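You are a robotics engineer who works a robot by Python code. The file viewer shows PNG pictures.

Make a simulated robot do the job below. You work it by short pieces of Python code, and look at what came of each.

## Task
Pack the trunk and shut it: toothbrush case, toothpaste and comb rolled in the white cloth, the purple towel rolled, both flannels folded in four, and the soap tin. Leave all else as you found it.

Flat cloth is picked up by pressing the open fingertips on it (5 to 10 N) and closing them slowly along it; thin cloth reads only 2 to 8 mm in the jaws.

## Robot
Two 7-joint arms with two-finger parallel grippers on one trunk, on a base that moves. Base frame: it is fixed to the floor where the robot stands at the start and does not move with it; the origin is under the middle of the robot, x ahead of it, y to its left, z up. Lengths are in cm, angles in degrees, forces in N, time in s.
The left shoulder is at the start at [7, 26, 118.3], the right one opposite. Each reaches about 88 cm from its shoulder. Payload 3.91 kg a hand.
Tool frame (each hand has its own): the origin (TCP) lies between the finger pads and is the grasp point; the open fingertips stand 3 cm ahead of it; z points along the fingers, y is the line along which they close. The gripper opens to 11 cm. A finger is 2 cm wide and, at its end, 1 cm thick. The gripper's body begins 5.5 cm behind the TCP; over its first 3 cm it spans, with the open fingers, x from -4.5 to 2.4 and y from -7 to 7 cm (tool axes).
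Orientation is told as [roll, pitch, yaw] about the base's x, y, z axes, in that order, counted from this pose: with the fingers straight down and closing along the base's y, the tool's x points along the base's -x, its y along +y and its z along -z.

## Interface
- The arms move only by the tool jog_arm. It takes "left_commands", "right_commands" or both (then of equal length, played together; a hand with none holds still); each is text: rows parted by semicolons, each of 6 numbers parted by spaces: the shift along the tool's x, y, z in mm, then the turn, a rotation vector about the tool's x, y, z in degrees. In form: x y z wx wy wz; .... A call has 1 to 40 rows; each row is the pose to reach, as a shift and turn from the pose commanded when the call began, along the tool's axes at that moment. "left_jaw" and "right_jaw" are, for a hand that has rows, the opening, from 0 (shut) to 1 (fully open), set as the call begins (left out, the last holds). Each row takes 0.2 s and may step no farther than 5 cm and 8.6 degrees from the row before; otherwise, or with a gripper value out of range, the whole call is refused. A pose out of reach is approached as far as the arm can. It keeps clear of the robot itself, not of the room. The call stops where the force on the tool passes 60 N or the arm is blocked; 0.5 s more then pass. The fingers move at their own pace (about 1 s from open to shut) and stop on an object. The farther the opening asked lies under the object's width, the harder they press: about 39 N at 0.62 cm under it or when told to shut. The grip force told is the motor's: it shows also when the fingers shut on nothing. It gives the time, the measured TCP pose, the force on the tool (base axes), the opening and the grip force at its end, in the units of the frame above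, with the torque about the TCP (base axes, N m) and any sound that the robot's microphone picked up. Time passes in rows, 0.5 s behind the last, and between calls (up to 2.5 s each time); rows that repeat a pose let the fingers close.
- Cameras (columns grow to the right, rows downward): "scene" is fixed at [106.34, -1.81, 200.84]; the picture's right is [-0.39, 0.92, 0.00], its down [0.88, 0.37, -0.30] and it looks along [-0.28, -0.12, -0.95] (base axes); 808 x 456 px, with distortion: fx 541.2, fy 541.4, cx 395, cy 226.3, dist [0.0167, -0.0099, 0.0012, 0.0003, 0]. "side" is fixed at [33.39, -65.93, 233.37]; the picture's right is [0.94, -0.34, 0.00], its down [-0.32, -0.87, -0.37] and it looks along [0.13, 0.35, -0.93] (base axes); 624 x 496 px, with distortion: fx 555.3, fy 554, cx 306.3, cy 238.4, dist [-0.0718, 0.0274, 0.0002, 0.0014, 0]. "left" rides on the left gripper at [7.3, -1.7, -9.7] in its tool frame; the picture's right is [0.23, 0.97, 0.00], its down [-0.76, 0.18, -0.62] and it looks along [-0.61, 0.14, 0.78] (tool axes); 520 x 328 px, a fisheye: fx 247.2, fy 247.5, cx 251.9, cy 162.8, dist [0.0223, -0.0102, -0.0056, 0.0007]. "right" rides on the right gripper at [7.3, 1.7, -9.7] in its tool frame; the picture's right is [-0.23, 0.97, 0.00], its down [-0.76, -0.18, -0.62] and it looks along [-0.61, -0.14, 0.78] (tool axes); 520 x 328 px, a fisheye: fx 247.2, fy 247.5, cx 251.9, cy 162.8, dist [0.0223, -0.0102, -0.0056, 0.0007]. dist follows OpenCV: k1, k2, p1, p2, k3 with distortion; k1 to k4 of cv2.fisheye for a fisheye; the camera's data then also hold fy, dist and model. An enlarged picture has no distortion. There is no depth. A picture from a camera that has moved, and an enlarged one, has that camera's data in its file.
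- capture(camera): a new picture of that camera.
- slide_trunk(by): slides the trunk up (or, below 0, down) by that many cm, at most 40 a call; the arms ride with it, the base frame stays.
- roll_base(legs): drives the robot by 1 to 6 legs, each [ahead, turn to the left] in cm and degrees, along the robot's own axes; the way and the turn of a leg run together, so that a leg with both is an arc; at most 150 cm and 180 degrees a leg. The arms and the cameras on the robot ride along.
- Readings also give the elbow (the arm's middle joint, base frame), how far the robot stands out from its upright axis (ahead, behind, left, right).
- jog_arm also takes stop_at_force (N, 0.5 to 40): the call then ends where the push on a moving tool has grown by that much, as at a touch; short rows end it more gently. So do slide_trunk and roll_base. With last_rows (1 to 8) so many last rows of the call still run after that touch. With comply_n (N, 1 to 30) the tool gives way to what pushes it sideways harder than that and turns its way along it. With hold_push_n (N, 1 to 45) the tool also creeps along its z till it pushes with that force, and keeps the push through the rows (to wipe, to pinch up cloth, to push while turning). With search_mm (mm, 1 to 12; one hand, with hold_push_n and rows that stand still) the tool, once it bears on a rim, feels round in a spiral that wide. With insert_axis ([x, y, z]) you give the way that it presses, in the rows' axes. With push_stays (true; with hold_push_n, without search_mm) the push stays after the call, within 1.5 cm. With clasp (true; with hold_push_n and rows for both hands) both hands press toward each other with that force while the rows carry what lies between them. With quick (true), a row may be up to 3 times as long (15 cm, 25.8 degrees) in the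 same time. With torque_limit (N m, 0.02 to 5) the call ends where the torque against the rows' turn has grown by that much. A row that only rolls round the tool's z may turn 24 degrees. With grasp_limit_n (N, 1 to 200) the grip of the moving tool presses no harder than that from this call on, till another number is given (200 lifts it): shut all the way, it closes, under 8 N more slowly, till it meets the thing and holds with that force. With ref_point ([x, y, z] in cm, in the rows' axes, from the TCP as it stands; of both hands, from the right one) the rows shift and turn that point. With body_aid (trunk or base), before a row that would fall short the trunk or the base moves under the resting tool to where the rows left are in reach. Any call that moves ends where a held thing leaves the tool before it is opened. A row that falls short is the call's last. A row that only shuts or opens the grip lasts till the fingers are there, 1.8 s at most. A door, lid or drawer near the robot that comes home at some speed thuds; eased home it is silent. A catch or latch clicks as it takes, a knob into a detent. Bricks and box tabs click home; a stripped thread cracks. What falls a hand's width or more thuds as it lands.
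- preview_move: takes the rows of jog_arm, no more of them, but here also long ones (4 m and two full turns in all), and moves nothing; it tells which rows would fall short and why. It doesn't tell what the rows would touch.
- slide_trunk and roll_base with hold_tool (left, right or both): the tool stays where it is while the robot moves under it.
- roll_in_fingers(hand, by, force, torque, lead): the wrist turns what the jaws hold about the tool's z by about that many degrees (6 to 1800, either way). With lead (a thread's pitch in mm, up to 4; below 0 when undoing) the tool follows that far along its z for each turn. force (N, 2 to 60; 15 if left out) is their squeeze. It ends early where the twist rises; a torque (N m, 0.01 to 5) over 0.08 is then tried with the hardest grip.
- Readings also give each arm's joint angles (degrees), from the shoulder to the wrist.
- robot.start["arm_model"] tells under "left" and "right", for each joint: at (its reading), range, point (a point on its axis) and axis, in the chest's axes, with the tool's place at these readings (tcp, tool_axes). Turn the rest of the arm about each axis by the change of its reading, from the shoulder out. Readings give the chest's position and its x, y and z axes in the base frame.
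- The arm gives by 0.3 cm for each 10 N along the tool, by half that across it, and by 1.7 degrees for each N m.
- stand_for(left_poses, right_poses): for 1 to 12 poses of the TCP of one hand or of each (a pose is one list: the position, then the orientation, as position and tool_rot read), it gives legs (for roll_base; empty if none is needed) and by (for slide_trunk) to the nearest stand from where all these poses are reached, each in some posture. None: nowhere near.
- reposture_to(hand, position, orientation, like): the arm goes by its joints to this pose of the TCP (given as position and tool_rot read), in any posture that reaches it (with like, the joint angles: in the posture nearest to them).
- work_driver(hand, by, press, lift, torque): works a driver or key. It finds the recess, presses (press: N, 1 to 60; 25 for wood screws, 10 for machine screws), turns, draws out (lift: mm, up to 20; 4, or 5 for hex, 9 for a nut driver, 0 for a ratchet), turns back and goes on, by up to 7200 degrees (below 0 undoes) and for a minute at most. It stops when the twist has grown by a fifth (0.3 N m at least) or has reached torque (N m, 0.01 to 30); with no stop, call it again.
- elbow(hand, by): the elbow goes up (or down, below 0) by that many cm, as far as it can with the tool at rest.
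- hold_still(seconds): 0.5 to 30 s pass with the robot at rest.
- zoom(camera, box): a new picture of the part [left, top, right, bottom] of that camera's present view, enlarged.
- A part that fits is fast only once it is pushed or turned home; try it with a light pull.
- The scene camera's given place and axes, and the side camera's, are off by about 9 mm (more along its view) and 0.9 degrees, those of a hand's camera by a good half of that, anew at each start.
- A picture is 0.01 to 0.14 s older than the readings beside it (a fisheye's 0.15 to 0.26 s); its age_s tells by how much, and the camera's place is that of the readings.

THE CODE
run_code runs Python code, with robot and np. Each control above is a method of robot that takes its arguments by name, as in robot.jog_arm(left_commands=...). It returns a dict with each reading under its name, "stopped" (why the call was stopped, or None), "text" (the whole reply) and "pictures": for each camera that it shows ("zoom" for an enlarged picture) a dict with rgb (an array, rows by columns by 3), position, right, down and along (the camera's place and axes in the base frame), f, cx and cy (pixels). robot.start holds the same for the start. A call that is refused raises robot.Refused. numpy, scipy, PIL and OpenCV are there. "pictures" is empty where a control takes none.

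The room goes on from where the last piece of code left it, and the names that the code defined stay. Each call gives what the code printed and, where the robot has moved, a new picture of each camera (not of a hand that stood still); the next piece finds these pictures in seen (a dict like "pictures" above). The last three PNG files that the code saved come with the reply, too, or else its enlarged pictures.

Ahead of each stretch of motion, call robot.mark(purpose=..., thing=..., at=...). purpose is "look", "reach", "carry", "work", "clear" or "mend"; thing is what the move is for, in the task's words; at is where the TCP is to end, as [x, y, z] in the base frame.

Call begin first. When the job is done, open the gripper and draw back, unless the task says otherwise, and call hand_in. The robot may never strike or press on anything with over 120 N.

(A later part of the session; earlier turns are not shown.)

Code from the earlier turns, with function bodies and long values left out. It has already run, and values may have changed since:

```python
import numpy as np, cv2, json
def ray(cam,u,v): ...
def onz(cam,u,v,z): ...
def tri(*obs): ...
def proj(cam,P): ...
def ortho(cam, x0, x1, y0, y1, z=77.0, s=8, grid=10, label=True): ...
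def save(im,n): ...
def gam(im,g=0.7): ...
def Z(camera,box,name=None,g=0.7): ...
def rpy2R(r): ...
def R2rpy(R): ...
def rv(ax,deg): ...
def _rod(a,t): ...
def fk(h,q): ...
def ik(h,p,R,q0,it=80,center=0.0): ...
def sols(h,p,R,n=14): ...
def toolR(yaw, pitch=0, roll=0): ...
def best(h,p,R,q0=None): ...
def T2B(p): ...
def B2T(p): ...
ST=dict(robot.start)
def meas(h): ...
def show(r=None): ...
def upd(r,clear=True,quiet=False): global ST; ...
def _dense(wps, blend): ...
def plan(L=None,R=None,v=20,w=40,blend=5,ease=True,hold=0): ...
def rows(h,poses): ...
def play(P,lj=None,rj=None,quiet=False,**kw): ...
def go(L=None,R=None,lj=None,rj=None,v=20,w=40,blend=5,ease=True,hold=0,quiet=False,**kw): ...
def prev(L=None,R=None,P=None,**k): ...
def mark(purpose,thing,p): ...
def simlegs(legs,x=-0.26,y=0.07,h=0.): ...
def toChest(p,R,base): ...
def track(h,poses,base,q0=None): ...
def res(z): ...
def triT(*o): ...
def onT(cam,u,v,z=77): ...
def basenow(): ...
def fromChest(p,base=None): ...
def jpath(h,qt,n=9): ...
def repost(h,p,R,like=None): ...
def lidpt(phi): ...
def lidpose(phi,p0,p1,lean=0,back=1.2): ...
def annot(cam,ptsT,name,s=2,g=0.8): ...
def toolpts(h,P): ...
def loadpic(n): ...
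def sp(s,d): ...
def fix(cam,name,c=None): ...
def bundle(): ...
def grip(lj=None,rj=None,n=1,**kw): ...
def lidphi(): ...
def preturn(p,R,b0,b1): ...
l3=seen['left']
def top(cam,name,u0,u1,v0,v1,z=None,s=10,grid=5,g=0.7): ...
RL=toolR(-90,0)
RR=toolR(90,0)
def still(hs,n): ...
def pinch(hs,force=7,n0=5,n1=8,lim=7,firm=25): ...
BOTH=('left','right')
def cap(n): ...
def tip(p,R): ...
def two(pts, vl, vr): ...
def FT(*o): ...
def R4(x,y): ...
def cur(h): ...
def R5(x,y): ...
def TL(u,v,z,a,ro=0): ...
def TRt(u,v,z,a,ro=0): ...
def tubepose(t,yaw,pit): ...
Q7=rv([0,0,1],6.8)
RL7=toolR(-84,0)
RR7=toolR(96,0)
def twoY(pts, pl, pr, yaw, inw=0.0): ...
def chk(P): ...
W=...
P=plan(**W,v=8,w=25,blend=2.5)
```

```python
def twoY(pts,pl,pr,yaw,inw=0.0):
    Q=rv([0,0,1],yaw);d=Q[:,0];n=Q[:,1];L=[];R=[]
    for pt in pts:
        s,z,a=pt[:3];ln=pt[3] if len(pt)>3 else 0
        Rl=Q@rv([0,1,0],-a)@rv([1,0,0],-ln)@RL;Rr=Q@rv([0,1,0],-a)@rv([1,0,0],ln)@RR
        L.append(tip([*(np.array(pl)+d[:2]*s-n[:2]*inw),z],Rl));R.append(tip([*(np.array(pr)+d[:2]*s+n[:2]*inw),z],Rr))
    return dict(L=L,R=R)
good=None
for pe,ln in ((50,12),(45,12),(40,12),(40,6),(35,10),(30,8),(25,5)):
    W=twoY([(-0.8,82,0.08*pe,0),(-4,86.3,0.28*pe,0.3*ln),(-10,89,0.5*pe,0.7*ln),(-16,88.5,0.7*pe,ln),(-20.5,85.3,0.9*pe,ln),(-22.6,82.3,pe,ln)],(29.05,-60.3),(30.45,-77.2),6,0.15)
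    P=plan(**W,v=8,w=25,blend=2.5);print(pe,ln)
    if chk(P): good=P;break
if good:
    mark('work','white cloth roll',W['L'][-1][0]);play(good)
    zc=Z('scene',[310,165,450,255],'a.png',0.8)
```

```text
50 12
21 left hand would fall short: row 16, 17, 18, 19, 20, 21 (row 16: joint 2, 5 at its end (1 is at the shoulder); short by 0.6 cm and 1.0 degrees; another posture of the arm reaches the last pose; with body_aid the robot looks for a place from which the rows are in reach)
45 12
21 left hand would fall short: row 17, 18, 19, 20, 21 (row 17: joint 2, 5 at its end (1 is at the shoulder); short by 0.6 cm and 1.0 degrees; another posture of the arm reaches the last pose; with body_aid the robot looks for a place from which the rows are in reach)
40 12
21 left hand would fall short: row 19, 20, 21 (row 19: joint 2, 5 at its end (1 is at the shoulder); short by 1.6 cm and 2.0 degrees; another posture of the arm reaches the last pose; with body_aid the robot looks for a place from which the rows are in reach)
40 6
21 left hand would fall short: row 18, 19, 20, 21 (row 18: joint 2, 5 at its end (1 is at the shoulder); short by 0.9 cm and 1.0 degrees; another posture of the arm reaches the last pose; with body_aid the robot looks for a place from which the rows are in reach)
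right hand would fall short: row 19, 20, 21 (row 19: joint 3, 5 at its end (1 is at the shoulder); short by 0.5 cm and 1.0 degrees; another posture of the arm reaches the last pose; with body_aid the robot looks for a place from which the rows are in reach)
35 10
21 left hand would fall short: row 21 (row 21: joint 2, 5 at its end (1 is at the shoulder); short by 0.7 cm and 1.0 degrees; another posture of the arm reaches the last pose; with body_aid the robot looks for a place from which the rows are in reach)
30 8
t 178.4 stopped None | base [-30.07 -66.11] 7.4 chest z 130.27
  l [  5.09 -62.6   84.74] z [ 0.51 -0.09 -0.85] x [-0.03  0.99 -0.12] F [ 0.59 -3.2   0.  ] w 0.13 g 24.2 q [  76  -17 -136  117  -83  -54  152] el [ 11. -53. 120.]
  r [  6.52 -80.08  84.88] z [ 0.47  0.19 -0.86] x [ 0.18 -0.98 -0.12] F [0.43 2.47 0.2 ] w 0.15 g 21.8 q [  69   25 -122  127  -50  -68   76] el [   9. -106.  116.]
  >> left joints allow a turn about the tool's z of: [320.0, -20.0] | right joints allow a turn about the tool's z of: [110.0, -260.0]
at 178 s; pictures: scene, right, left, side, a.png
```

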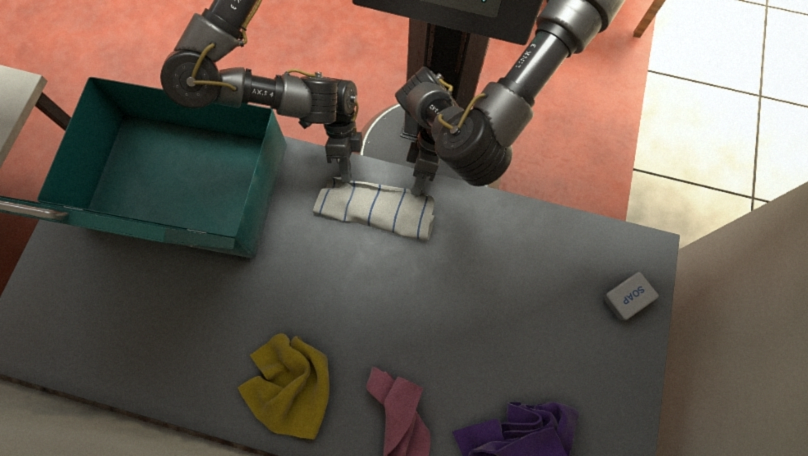

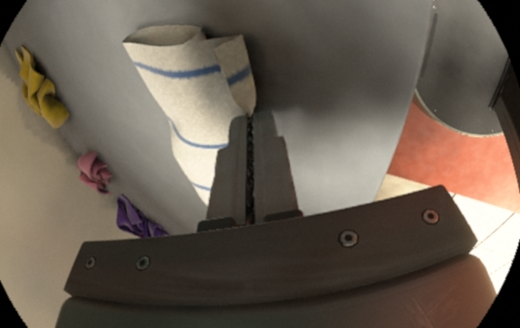

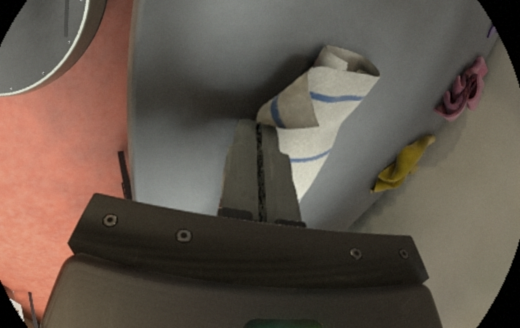

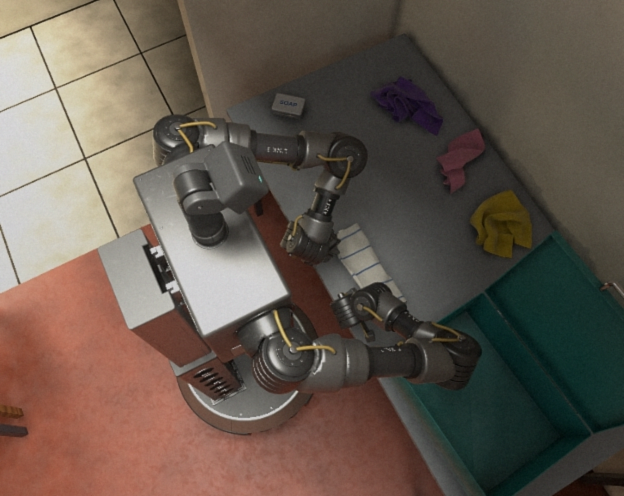

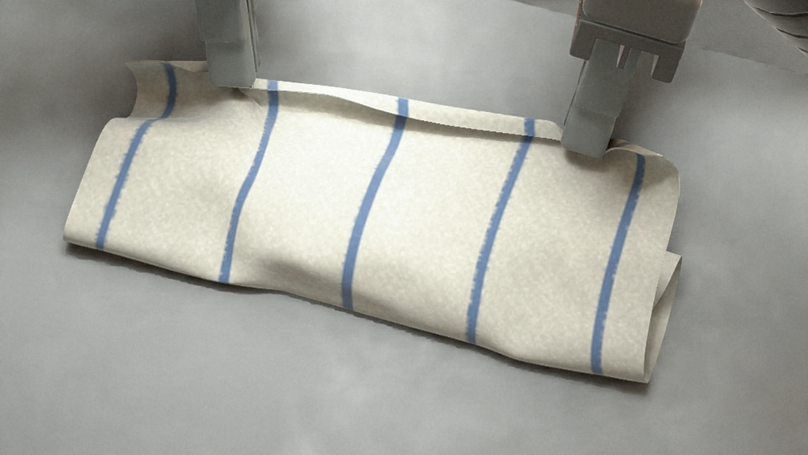

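```python
pl,pr=(29.05,-60.3),(30.45,-77.2)
W1=twoY([(-22.7,81.0,28,8)],pl,pr,6,0.2)
P=plan(**W1,v=3)
if chk(P): play(P,quiet=True)
W2=twoY([(-23.2,80.9,25,8),(-25,81.0,18,8),(-25,86,10,8)],pl,pr,6,0.2)
P=plan(**W2,v=4,w=20,blend=1)
for h in P:P[h]=[cur(h)]*1+P[h]
if chk(P):
    mark('clear','white cloth roll',W2['L'][-1][0]);play(P,lj=2.6,rj=2.6)
    zc=Z('scene',[310,165,450,255],'a.png',0.8)
```

```text
t 183.0 stopped None | base [-30.07 -66.11] 7.4 chest z 130.33
  l [  3.67 -62.6   88.89] z [ 0.18 -0.13 -0.98] x [-0.08  0.99 -0.14] F [-0.09  0.11  0.1 ] w 2.64 g 0.1 q [  84   -2 -122  123  -64  -34  126] el [ 14. -44. 125.]
  r [  5.11 -80.1   88.96] z [ 0.16  0.16 -0.97] x [ 0.12 -0.98 -0.14] F [ 0.26 -0.34  0.  ] w 2.56 g 0.1 q [  80   23 -119  130  -61  -38   94] el [  12. -104.  123.]
  >> left joints allow a turn about the tool's z of: [300.0, -40.0] | right joints allow a turn about the tool's z of: [80.0, -260.0]
at 183 s; pictures: scene, right, left, side, a.png
```

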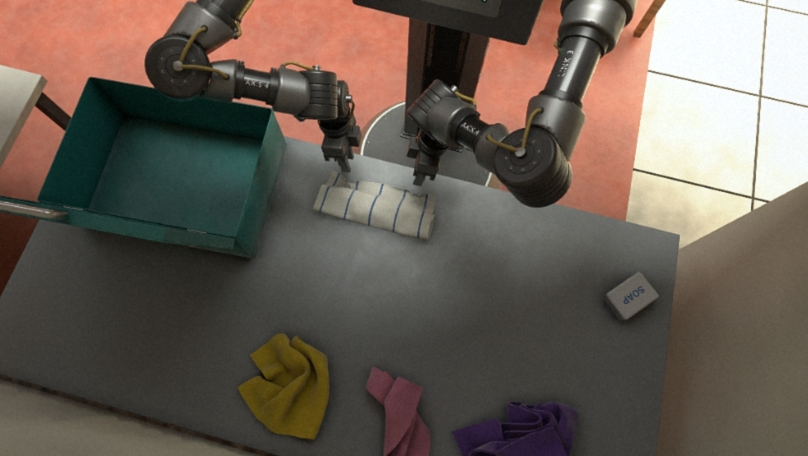

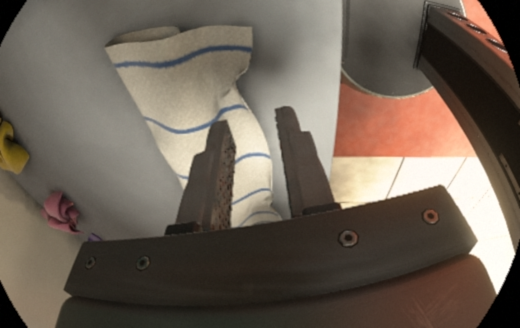

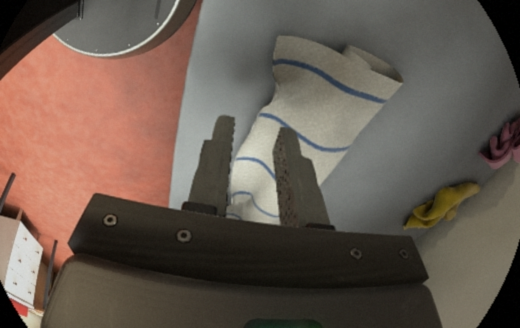

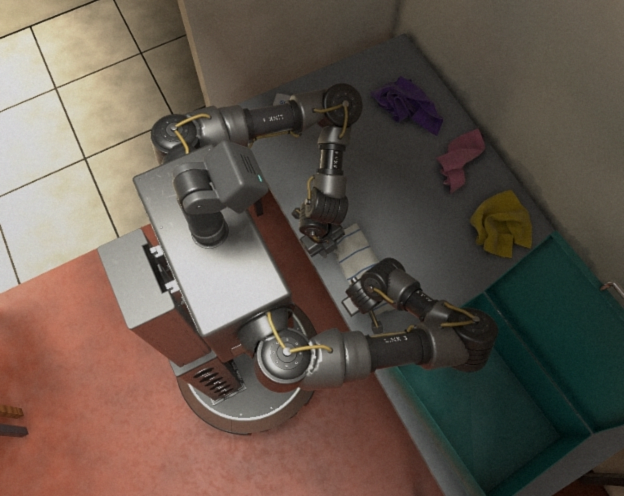

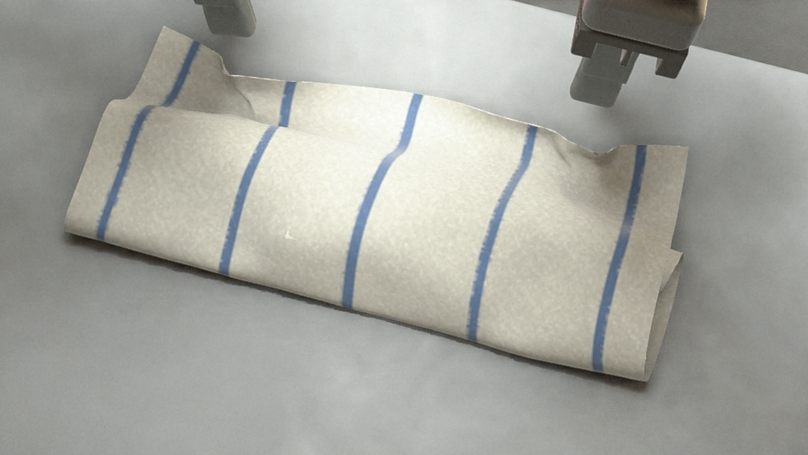

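```python
s_=cap('scene');d_=cap('side')
save(np.hstack([top(s_,'scene',0,24,-88,-52,z=z,s=16,g=0.9) for z in (80.2,82.3)]),'a.png')
zb=Z('scene',[20,60,300,270],'b.png',0.6)
```

```text
at 183 s; pictures: a.png, b.png
```

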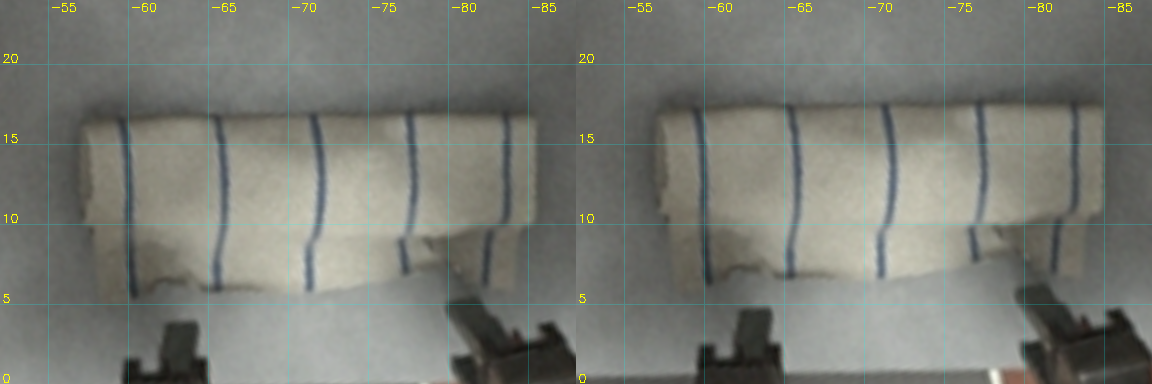

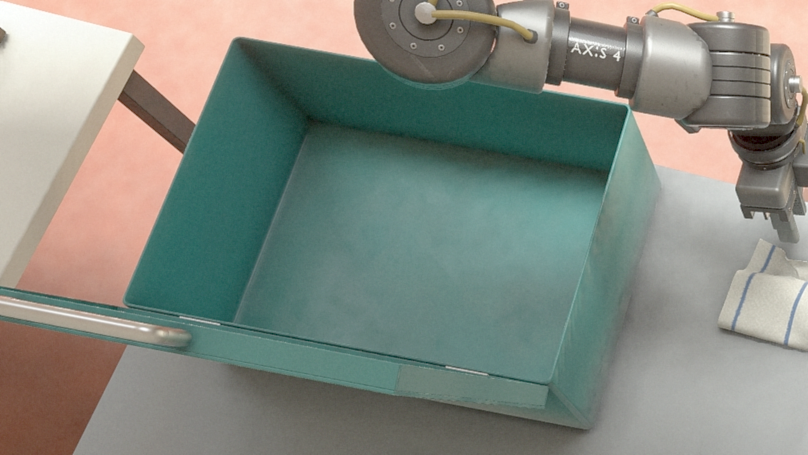

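```python
zbf=fix(zb,'scene')
for z in (97.2,98):print([onT(zbf,*uv,z) for uv in ((236,38),(630,106),(124,304))])
print([onT(zbf,308,121,z) for z in (80.2,80.6,81)])
BC=np.array([18.8,-116.5,0]);QB=rv([0,0,1],5.3)
def BX(a,b,z): return BC+QB@[a,b,z]   # a: toward back, b: toward left, from the box's middle
print([ (QB.T@(onT(zbf,*uv,97.6)-BC))[:2] for uv in ((236,38),(630,106),(124,304))])
mark('reach','white cloth roll',[13.5,-70.8,83.3])
r=go(L=[([6,-55,93],RL),([14,-44,97],RL),([16,-42,97],RL)],R=[([8,-77,90],RR),([13.4,-70.8,89.5],RR),([13.4,-70.8,87],RR)],rj=9.2,v=14,blend=3,grasp_limit_n=25)
```

```text
[array([   6.28, -137.98,   97.2 ]), array([  2.38, -96.93,  97.2 ]), array([  35.54, -135.39,   97.2 ])]
[array([   6.64, -137.34,   98.  ]), array([  2.77, -96.61,  98.  ]), array([  35.67, -134.77,   98.  ])]
[array([   6.45, -138.62,   80.2 ]), array([   6.61, -138.35,   80.6 ]), array([   6.76, -138.08,   81.  ])]
[array([-14.24, -19.93]), array([-14.33,  21.15]), array([ 15.02, -20.05])]
t 185.8 stopped None | base [-30.07 -66.11] 7.4 chest z 130.23
  l [ 16.   -42.09  97.14] z [ 0.01  0.   -1.  ] x [-0.  1.  0.] F [-0.01 -0.1   0.3 ] w 2.64 g 0.0 q [ 101   32 -123  116  -62   -3   80] el [ 10. -22. 135.]
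  r [ 13.43 -70.77  86.94] z [-0.01 -0.   -1.  ] x [ 0. -1.  0.] F [-0.25 -0.37 -0.1 ] w 9.18 g 0.1 q [  82    4 -115   96  -66  -10   92] el [ 14. -92. 124.]
  >> left joints allow a turn about the tool's z of: [250.0, -90.0] | right joints allow a turn about the tool's z of: [80.0, -270.0]
at 186 s; pictures: scene, right, left, side
```

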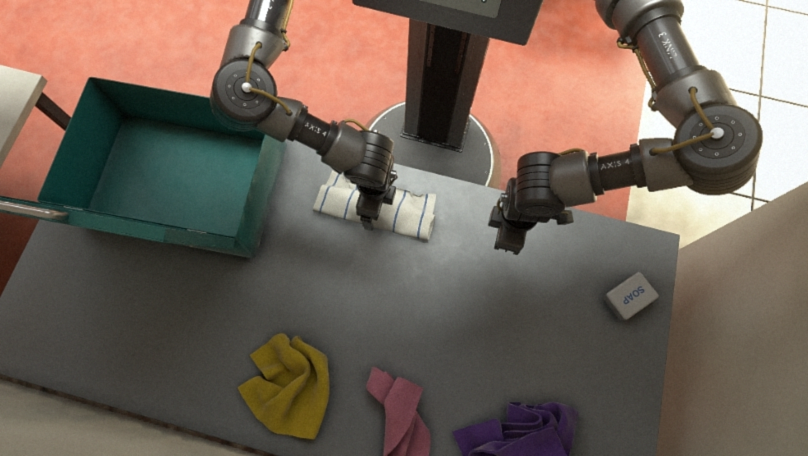

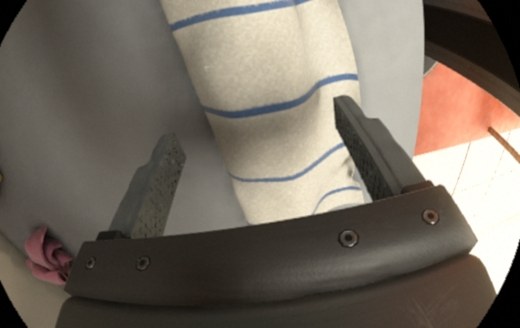

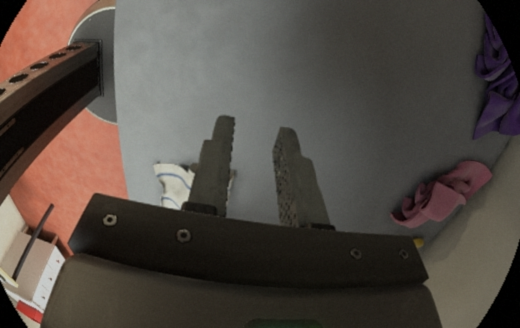

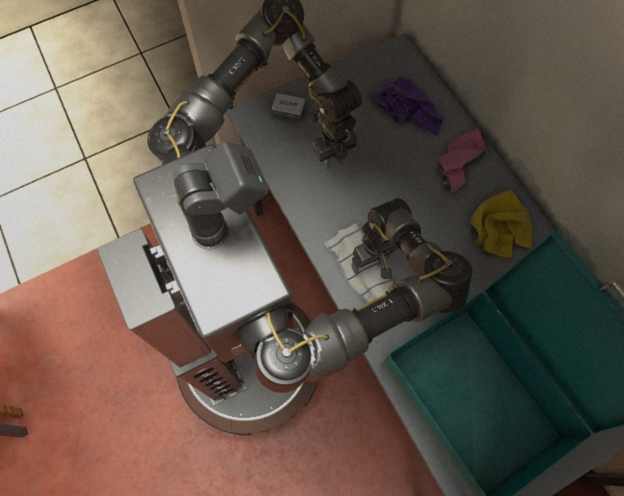

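```python
BC=BC+QB@[0.4,0.5,0]
go(R=[([13.4,-70.8,83.3],RR)],v=5,quiet=True)
grip(rj=0,grasp_limit_n=7,quiet=True);print(ST['right_grip_width'],ST['right_finger_force'],ST['right_force'])
if ST['right_finger_force']<3: grip(rj=0,quiet=True);print(ST['right_grip_width'],ST['right_finger_force'])
zc=Z('scene',[300,165,450,255],'a.png',0.8)
```

```text
5.53 6.1 [0.9, 0.0, 2.3]
at 190 s; pictures: scene, right, side, a.png
```

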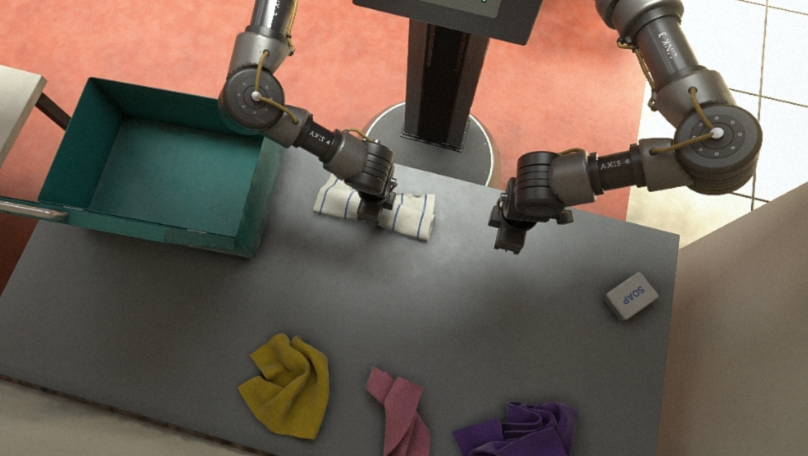

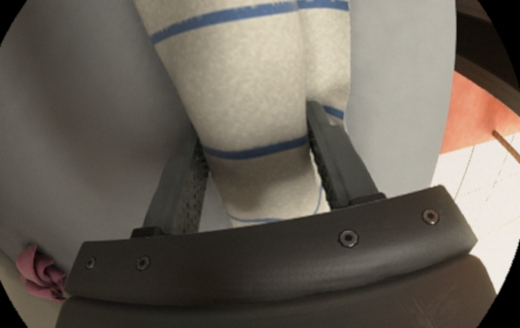

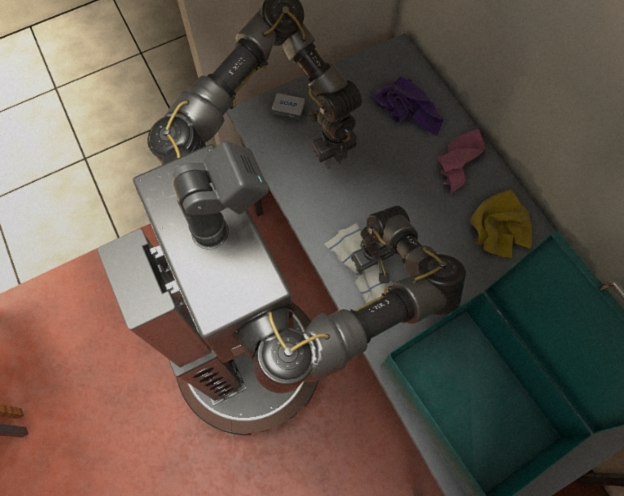

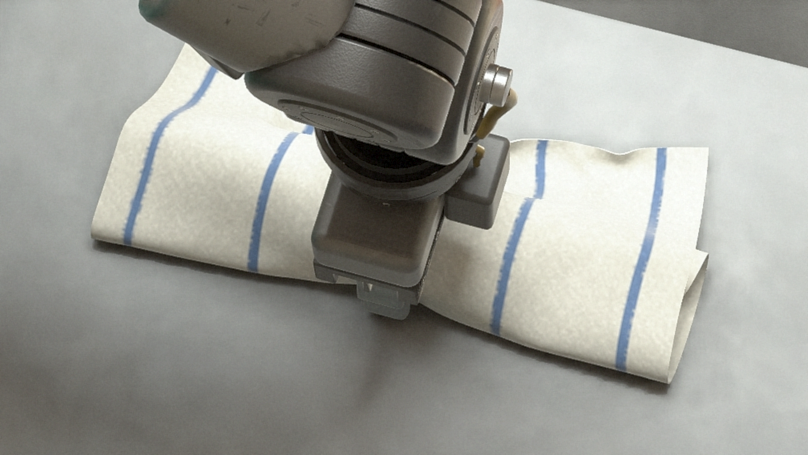

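```python
mark('carry','white cloth roll',BX(-8,0,83.9))
r=go(R=[([13.4,-70.8,90],RR)],v=5,hold=2)
zc=Z('scene',[290,150,450,250],'a.png',0.8)
```

```text
t 192.7 stopped None | base [-30.07 -66.11] 7.4 chest z 130.24
  l [ 15.98 -42.11  97.11] z [ 0.01  0.   -1.  ] x [-0.  1.  0.] F [-0.03 -0.2   0.  ] w 2.64 g 0.1 q [ 101   32 -123  116  -62   -3   80] el [ 10. -22. 135.]
  r [ 13.45 -70.79  90.  ] z [-0. -0. -1.] x [ 0. -1.  0.] F [ 0.33 -0.55 -1.  ] w 5.09 g 6.7 q [  86    4 -114  100  -67   -8   95] el [ 15. -92. 126.]
  >> right joints allow a turn about the tool's z of: [80.0, -280.0]
at 193 s; pictures: scene, right, side, a.png
```

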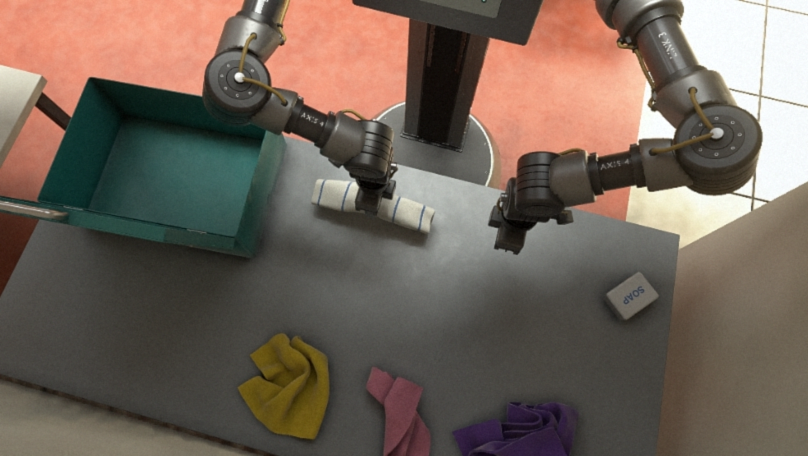

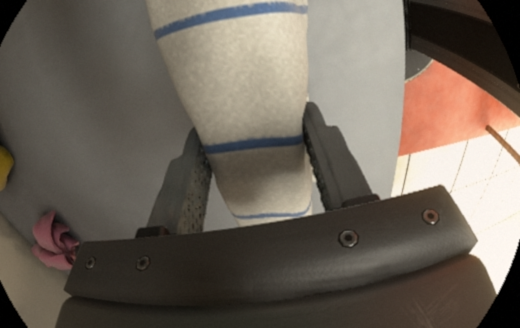

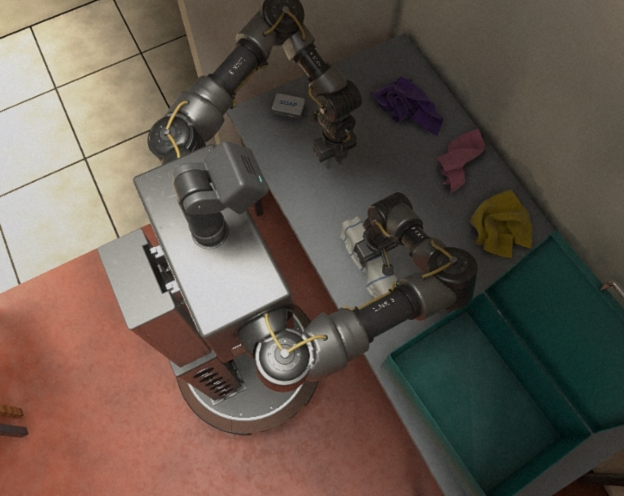

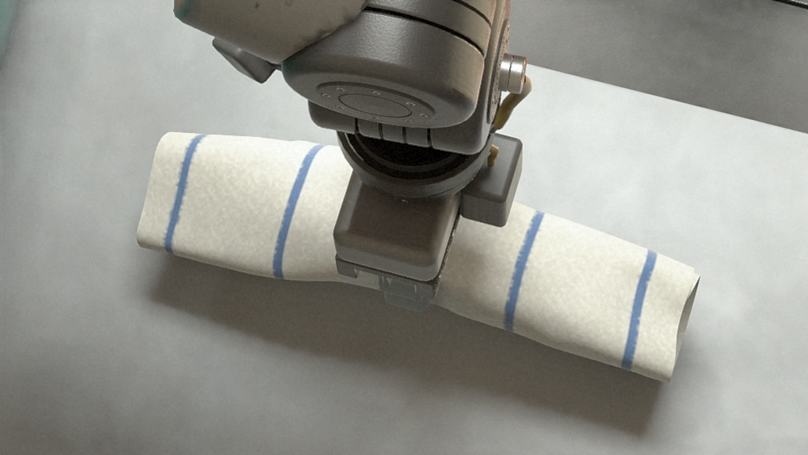

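```python
zs=Z('side',[325,200,425,315],'b.png',0.9)
lq=cap('left');save(cv2.resize(gam(lq['rgb'],0.6)[90:240,100:340],None,fx=3,fy=3,interpolation=cv2.INTER_CUBIC),'a.png')
Rb=QB@toolR(90,0)
fin=tip(BX(-8.2,3.5,80.9),QB@toolR(90,-14))
path=[([13.6,-71,106],RR),(BX(-1,3.5,106.5),Rb),(BX(-1,3.5,90),Rb),tip(BX(-1.8,3.5,82.6),QB@toolR(90,3)),tip(BX(-6.5,3.5,81.9),QB@toolR(90,-7)),fin]
P=plan(R=path,v=14,blend=4);print(len(P['right']),chk(P))
```

```text
31 True
at 196 s; pictures: scene, side, b.png, a.png
```

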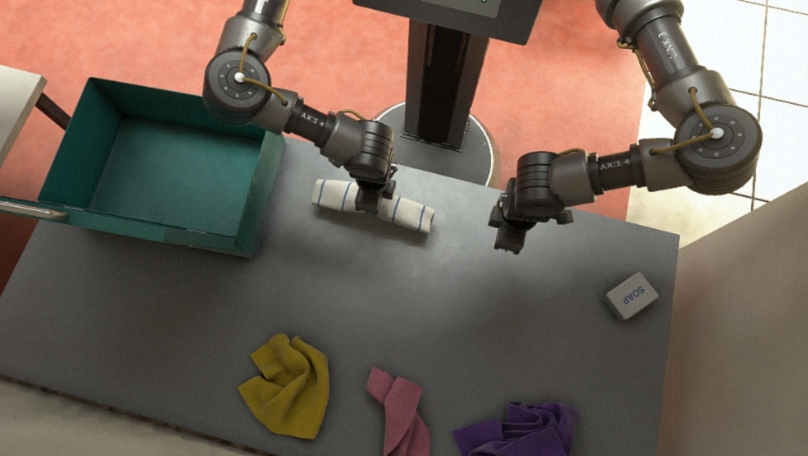

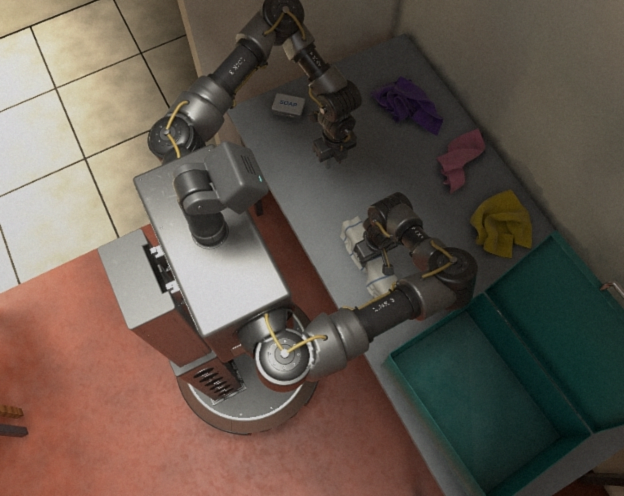

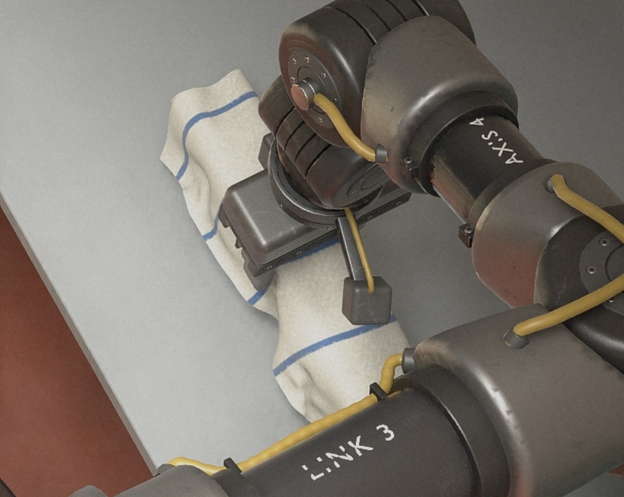

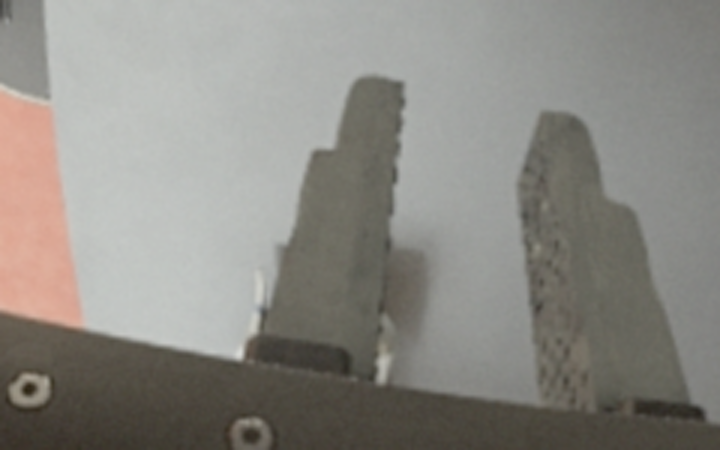

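```python
mark('carry','white cloth roll',fin[0])
go(R=[([13.6,-71,107],RR),(BX(-0.5,3.5,107),Rb),tip(BX(-0.5,3.5,84.6),QB@toolR(90,3))],v=14,blend=4,quiet=True)
print(ST['right_grip_width'],ST['right_force'])
r=go(R=[tip(BX(-2.2,3.5,82.6),QB@toolR(90,3)),tip(BX(-6.5,3.5,81.9),QB@toolR(90,-3)),tip(BX(-8.0,3.5,81.5),QB@toolR(90,-10))],v=4,blend=1.5)
zc=Z('scene',[90,80,290,230],'a.png',0.7)
```

```text
5.09 [-0.1, -0.3, -0.7]
t 205.2 stopped None | base [-30.07 -66.11] 7.4 chest z 130.29
  l [ 15.98 -42.1   97.11] z [ 0.01  0.   -1.  ] x [-0.  1.  0.] F [-0.01 -0.1   0.  ] w 2.64 g 0.0 q [ 101   32 -123  116  -62   -3   80] el [ 10. -22. 135.]
  r [  11.53 -113.1    84.53] z [-0.17 -0.02 -0.99] x [ 0.09 -1.    0.  ] F [ 2.6  -0.14  2.3 ] w 5.05 g 9.1 q [  82   56 -121   91  -61   -1   30] el [  -0. -122.  125.]
  >> right joints allow a turn about the tool's z of: [150.0, -210.0]
at 205 s; pictures: scene, right, side, a.png
```

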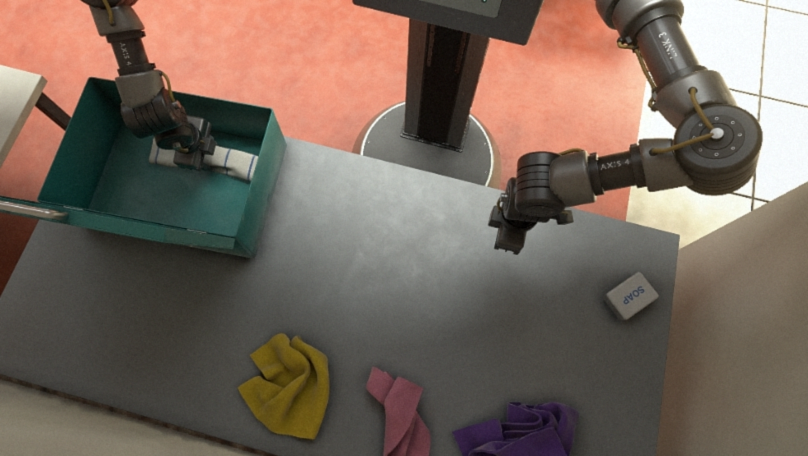

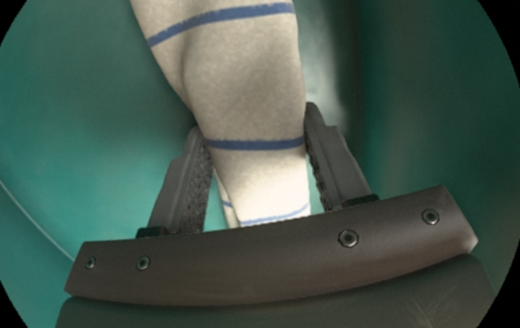

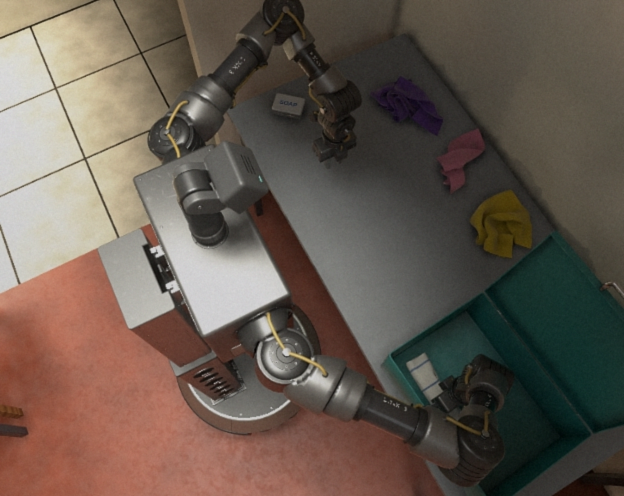

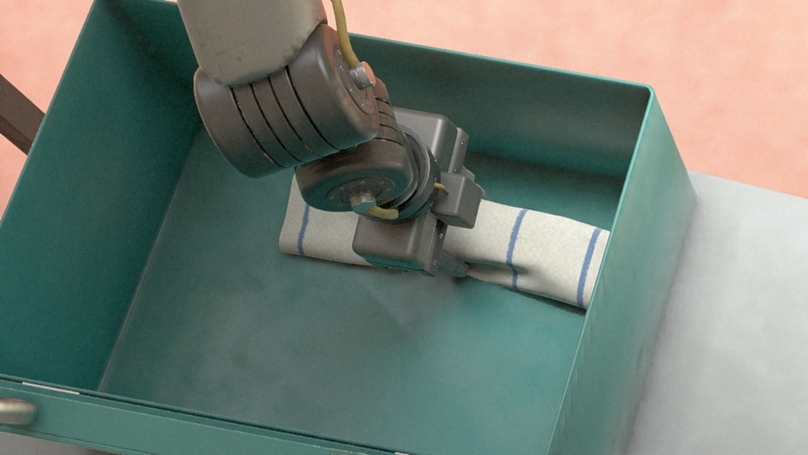

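```python
mark('clear','white cloth roll',[16,-95,108])
grip(rj=6.6,grasp_limit_n=25,quiet=True)
p,R=cur('right')
r=go(R=[(p-R[:,2]*7,R),(BX(-3,4,106),Rb),([20,-86,107],toolR(120,10))],v=14,blend=4)
zc=Z('scene',[90,80,290,230],'a.png',0.7);Z('side',[380,330,490,450],'b.png',0.7);
```

```text
t 210.4 stopped None | base [-30.07 -66.11] 7.4 chest z 130.29
  l [ 15.97 -42.12  97.12] z [ 0.01  0.   -1.  ] x [-0.  1.  0.] F [ 0.26 -0.34  0.3 ] w 2.64 g 0.0 q [ 101   32 -123  116  -62   -3   80] el [ 10. -22. 135.]
  r [ 20.02 -85.97 106.95] z [ 0.17 -0.   -0.99] x [ 0.49 -0.87  0.09] F [ 0.4  -0.76 -0.1 ] w 6.55 g 0.1 q [ 109   28 -113  117  -70   -1   57] el [  10. -108.  140.]
  >> right joints allow a turn about the tool's z of: [110.0, -230.0]
at 210 s; pictures: scene, right, side, a.png, b.png
```

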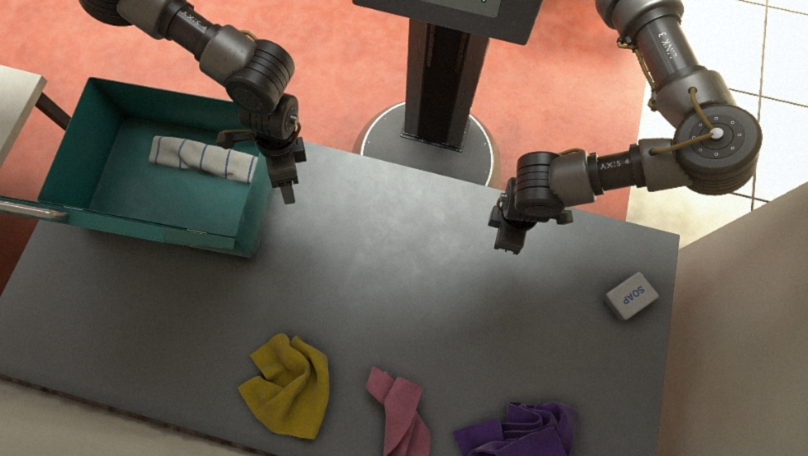

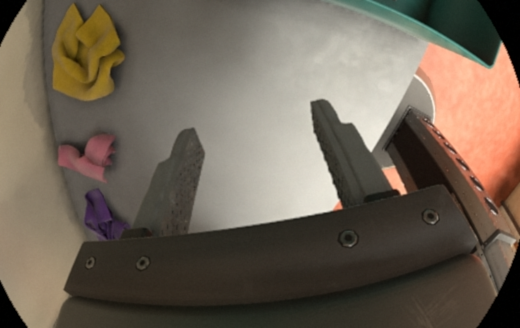

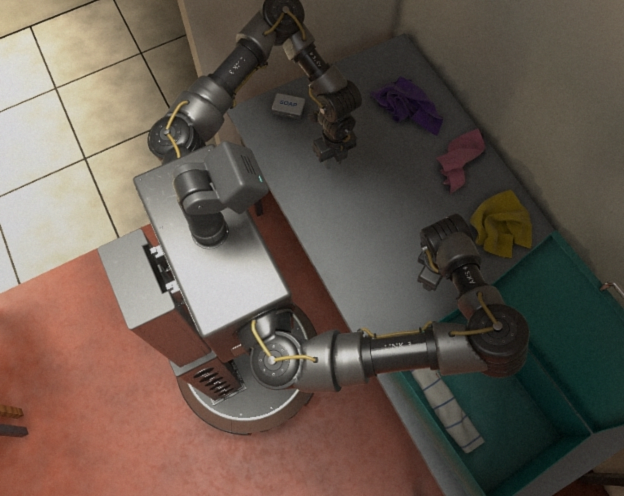

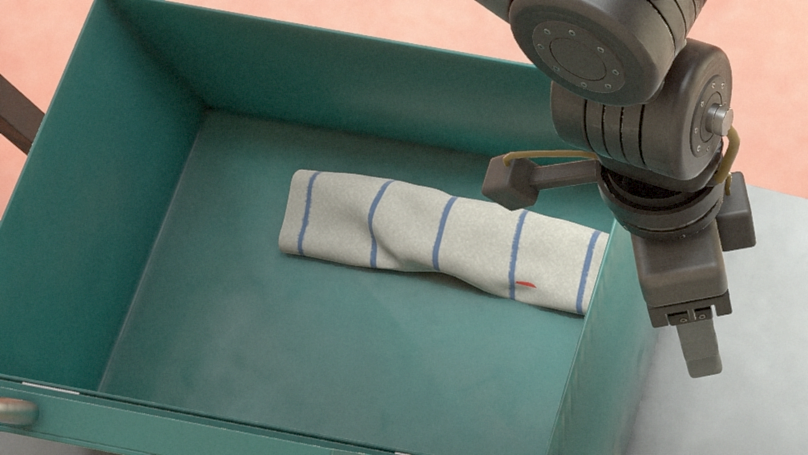

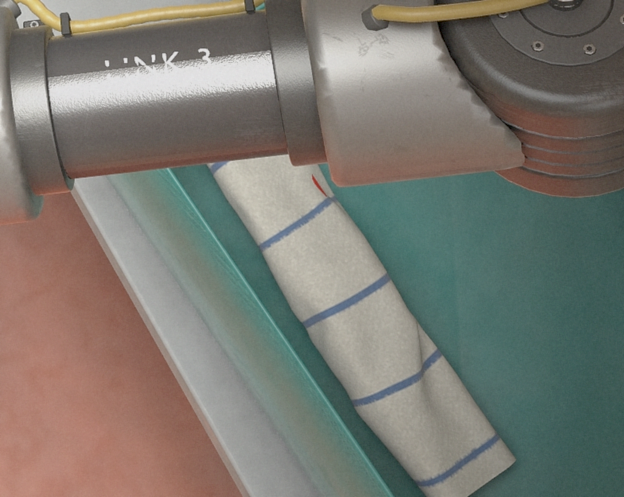

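```python
zs=Z('side',[368,70,450,140],'a.png',0.5);zc=Z('scene',[445,385,590,456],'b.png',0.5)
save(np.hstack([top(cap('side'),'side',42,68,-46,-12,z=81.5,s=20,g=0.5),top(l3,'left',42,68,-46,-12,z=81.5,s=20,g=0.6)]),'c.png')
```

```text
at 210 s; pictures: a.png, b.png, c.png
```

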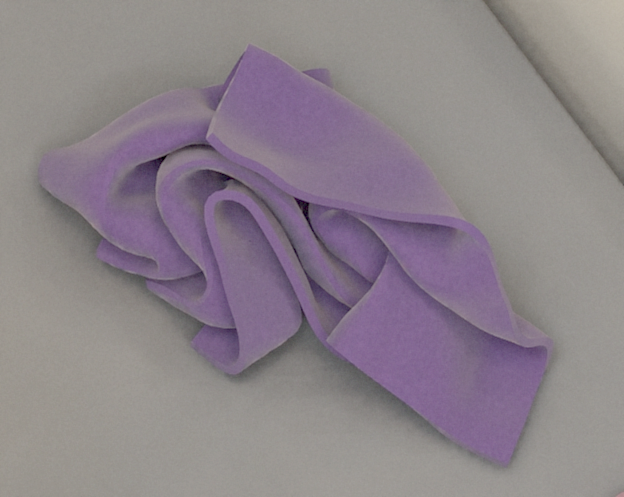

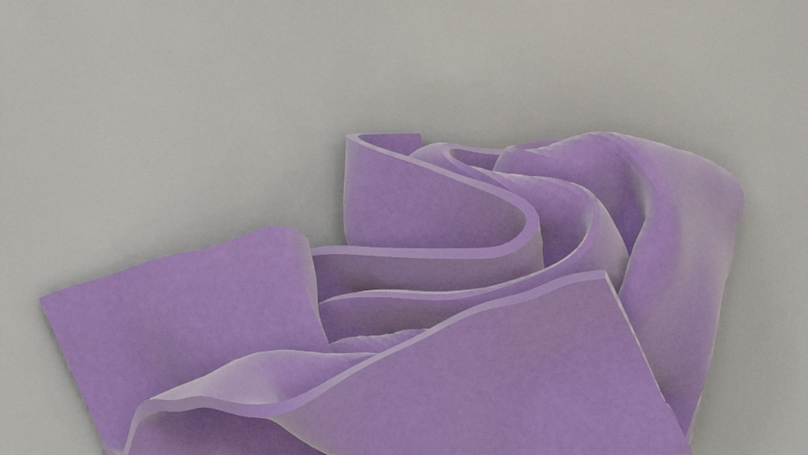

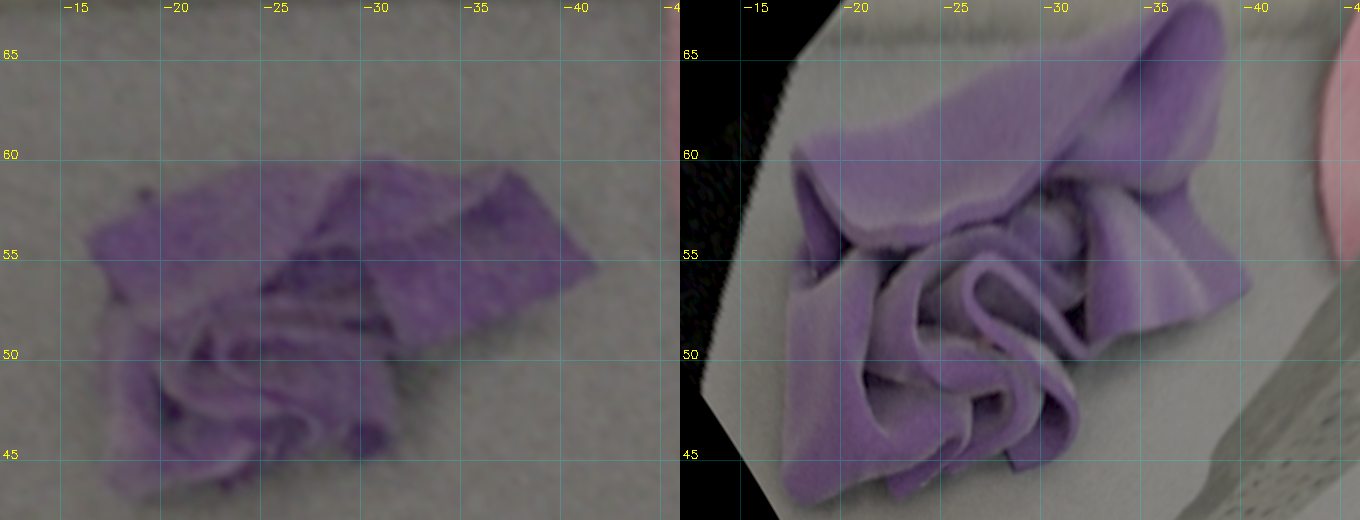

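```python
print('B',FT((zc,'scene',605,273),(zs,'side',209,136)),'A',FT((zc,'scene',41,299),(zs,'side',508,464)),'C',FT((zc,'scene',420,135),(zs,'side',192,343)))
print('edge',FT((zc,'scene',280,410),(zs,'side',465,222)),FT((zc,'scene',470,312),(zs,'side',300,195)))
s_=cap('scene');sf=fix(s_,'scene')
for z in (15,20,25,30):print(z,onT(sf,402,136,z),onT(sf,462,150,z),onT(sf,361,150,z),onT(sf,492,170,z))
def tiltR(yaw,dirdeg,ang):
    # yaw as toolR; then the fingers are tilted by ang toward the heading dirdeg
    d=np.radians(dirdeg);return rv([np.sin(d),-np.cos(d),0],ang)@toolR(yaw)
RA=tiltR(42,42,25);RB=tiltR(-73,17,45);print(RA[:,2],RB[:,2])
for base in ((-13,-62.5,22,124),(-15,-63,20,122),(-13,-63.5,16,122)):
    print(base)
    for h,p,R in (('right',[54.5,-39,83],RA),('left',[53.5,-20,86],RB)):
        b=best(h,*toChest(p,R,base));print('  ',h,None if b is None else (b[0].round(),round(b[1]),fromChest(b[2],base).round()))
```

```text
B (array([ 48.85, -23.1 ,  86.81]), [0.05, 0.05]) A (array([ 55.42, -41.42,  79.97]), [0.06, 0.06]) C (array([ 45.71, -28.91,  79.88]), [0.06, 0.06])
edge (array([ 56.35, -33.28,  87.89]), [0.13, 0.13]) (array([ 51.47, -27.23,  85.76]), [0.08, 0.08])
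15 [-40.16 -78.21  15.  ] [-40.88 -54.79  15.  ] [-30.16 -91.5   15.  ] [-36.04 -42.02  15.  ]
20 [-37.67 -77.61  20.  ] [-38.37 -54.81  20.  ] [-27.94 -90.54  20.  ] [-33.66 -42.38  20.  ]
25 [-35.18 -77.    25.  ] [-35.86 -54.83  25.  ] [-25.72 -89.57  25.  ] [-31.28 -42.75  25.  ]
30 [-32.69 -76.39  30.  ] [-33.35 -54.85  30.  ] [-23.5  -88.61  30.  ] [-28.9  -43.11  30.  ]
[ 0.31  0.28 -0.91] [ 0.68  0.21 -0.71]
(-13, -62.5, 22, 124)
   right (array([ 62.,  -2., -53.,  38., -51., -44.,  73.]), 21, array([ 33., -68., 108.]))
   left (array([ 62.,  15., -69.,  55., -29., -40.,  -4.]), 38, array([ 12., -17., 107.]))
(-15, -63, 20, 122)
   right (array([ 64.,  -8., -40.,  26., -43., -49.,  54.]), 15, array([ 30., -66., 108.]))
   left (array([ 64.,  16., -69.,  53., -32., -39.,  -2.]), 39, array([ 12., -18., 107.]))
(-13, -63.5, 16, 122)
   right (array([ 59., -15., -30.,  29., -30., -58.,  36.]), 8, array([ 29., -67., 106.]))
   left (array([ 62.,  26., -68.,  67., -35., -43.,   5.]), 49, array([ 13., -14., 106.]))
at 210 s; pictures: none, as the robot has not moved
```

```python
b0=basenow();b1=(-9.6,-62.1,22,b0[3]-4)
RB=tiltR(-90+32,32,42)
hl=preturn(np.array([49.3,-24.5,87])-RB[:,2]*12,RB,b0,b1);hr=preturn(np.array([54.5,-39.5,80])-RA[:,2]*16,RA,b0,b1)
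print(hl[0],hr[0])
P=plan(L=[hl],R=[hr],v=16,w=35)
if chk(P):
    mark('reach','purple towel corners',[54.5,-39.5,83])
    play(P,lj=4,rj=3.5,quiet=True)
    upd(robot.roll_base(legs=[[21,22]]),quiet=True)
    upd(robot.slide_trunk(by=-4))
```

```text
[ 30.8  -54.85  99.92] [ 31.52 -71.63  98.5 ]
t 217.9 stopped None | base [ -9.7  -61.93] 29.4 chest z 126.6
  l [ 42.5  -28.93  95.9 ] z [ 0.57  0.35 -0.74] x [-0.53  0.85  0.  ] F [-0.13 -0.19  0.3 ] w 4.05 g 0.1 q [  98    6 -123   99  -67  -38  105] el [ 22. -20. 130.]
  r [ 49.48 -44.11  94.64] z [ 0.31  0.28 -0.91] x [-0.67 -0.61 -0.42] F [ 0.22 -0.63  0.  ] w 3.46 g 0.1 q [  88   12 -102   86  -62  -21  141] el [ 43. -74. 124.]
at 218 s; pictures: scene, right, left, side
```

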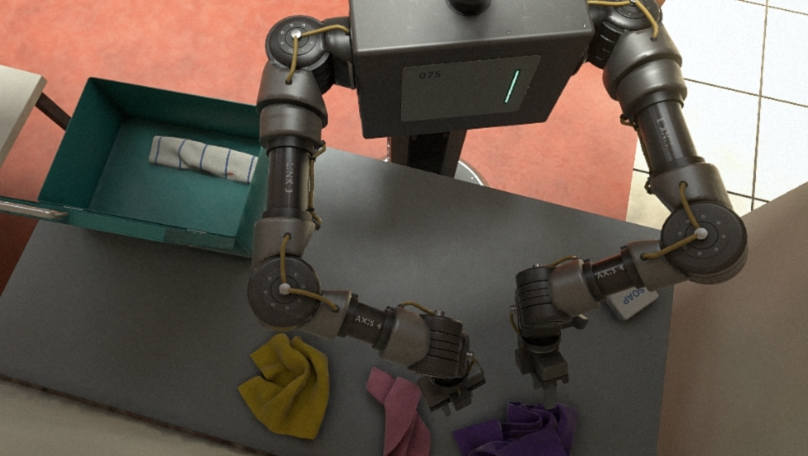

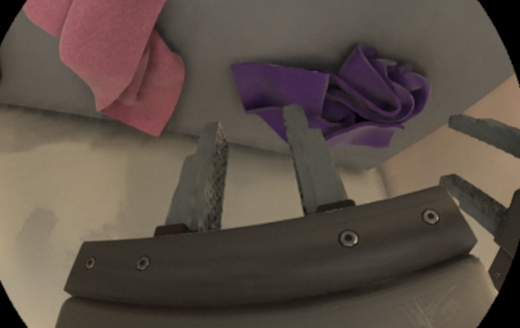

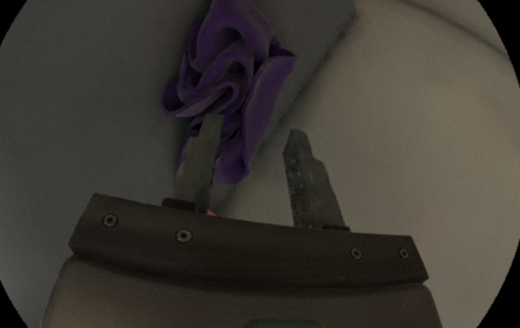

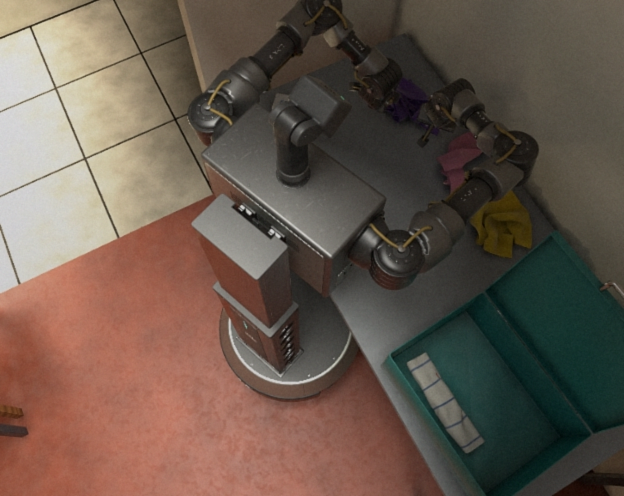

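```python
l7=cap('left');r7=cap('right')
def crop(cam,name,box,s,pts=None,g=0.6,gain=1.0):
    x0,y0,x1,y1=box;im=np.clip(cam['rgb'][y0:y1,x0:x1]*gain,0,255)
    im=cv2.resize(gam(im,g),None,fx=s,fy=s,interpolation=cv2.INTER_CUBIC)
    if pts is not None:
        for uv in proj(fix(cam,name),T2B(np.atleast_2d(pts))): cv2.circle(im,(int((uv[0]-x0+.5)*s),int((uv[1]-y0+.5)*s)),4,(0,255,0),1)
    return im
pts=[[48.85,-23.1,86.81],[55.42,-41.42,80],[45.71,-28.91,80],[56.35,-33.28,87.89],[51.47,-27.23,85.76]]
save(crop(l7,'left',(150,0,320,200),4,pts,0.7,2.2),'a.png');save(crop(r7,'right',(220,30,440,165),4,pts,0.7,1.5),'b.png')
```

```text
at 218 s; pictures: a.png, b.png
```

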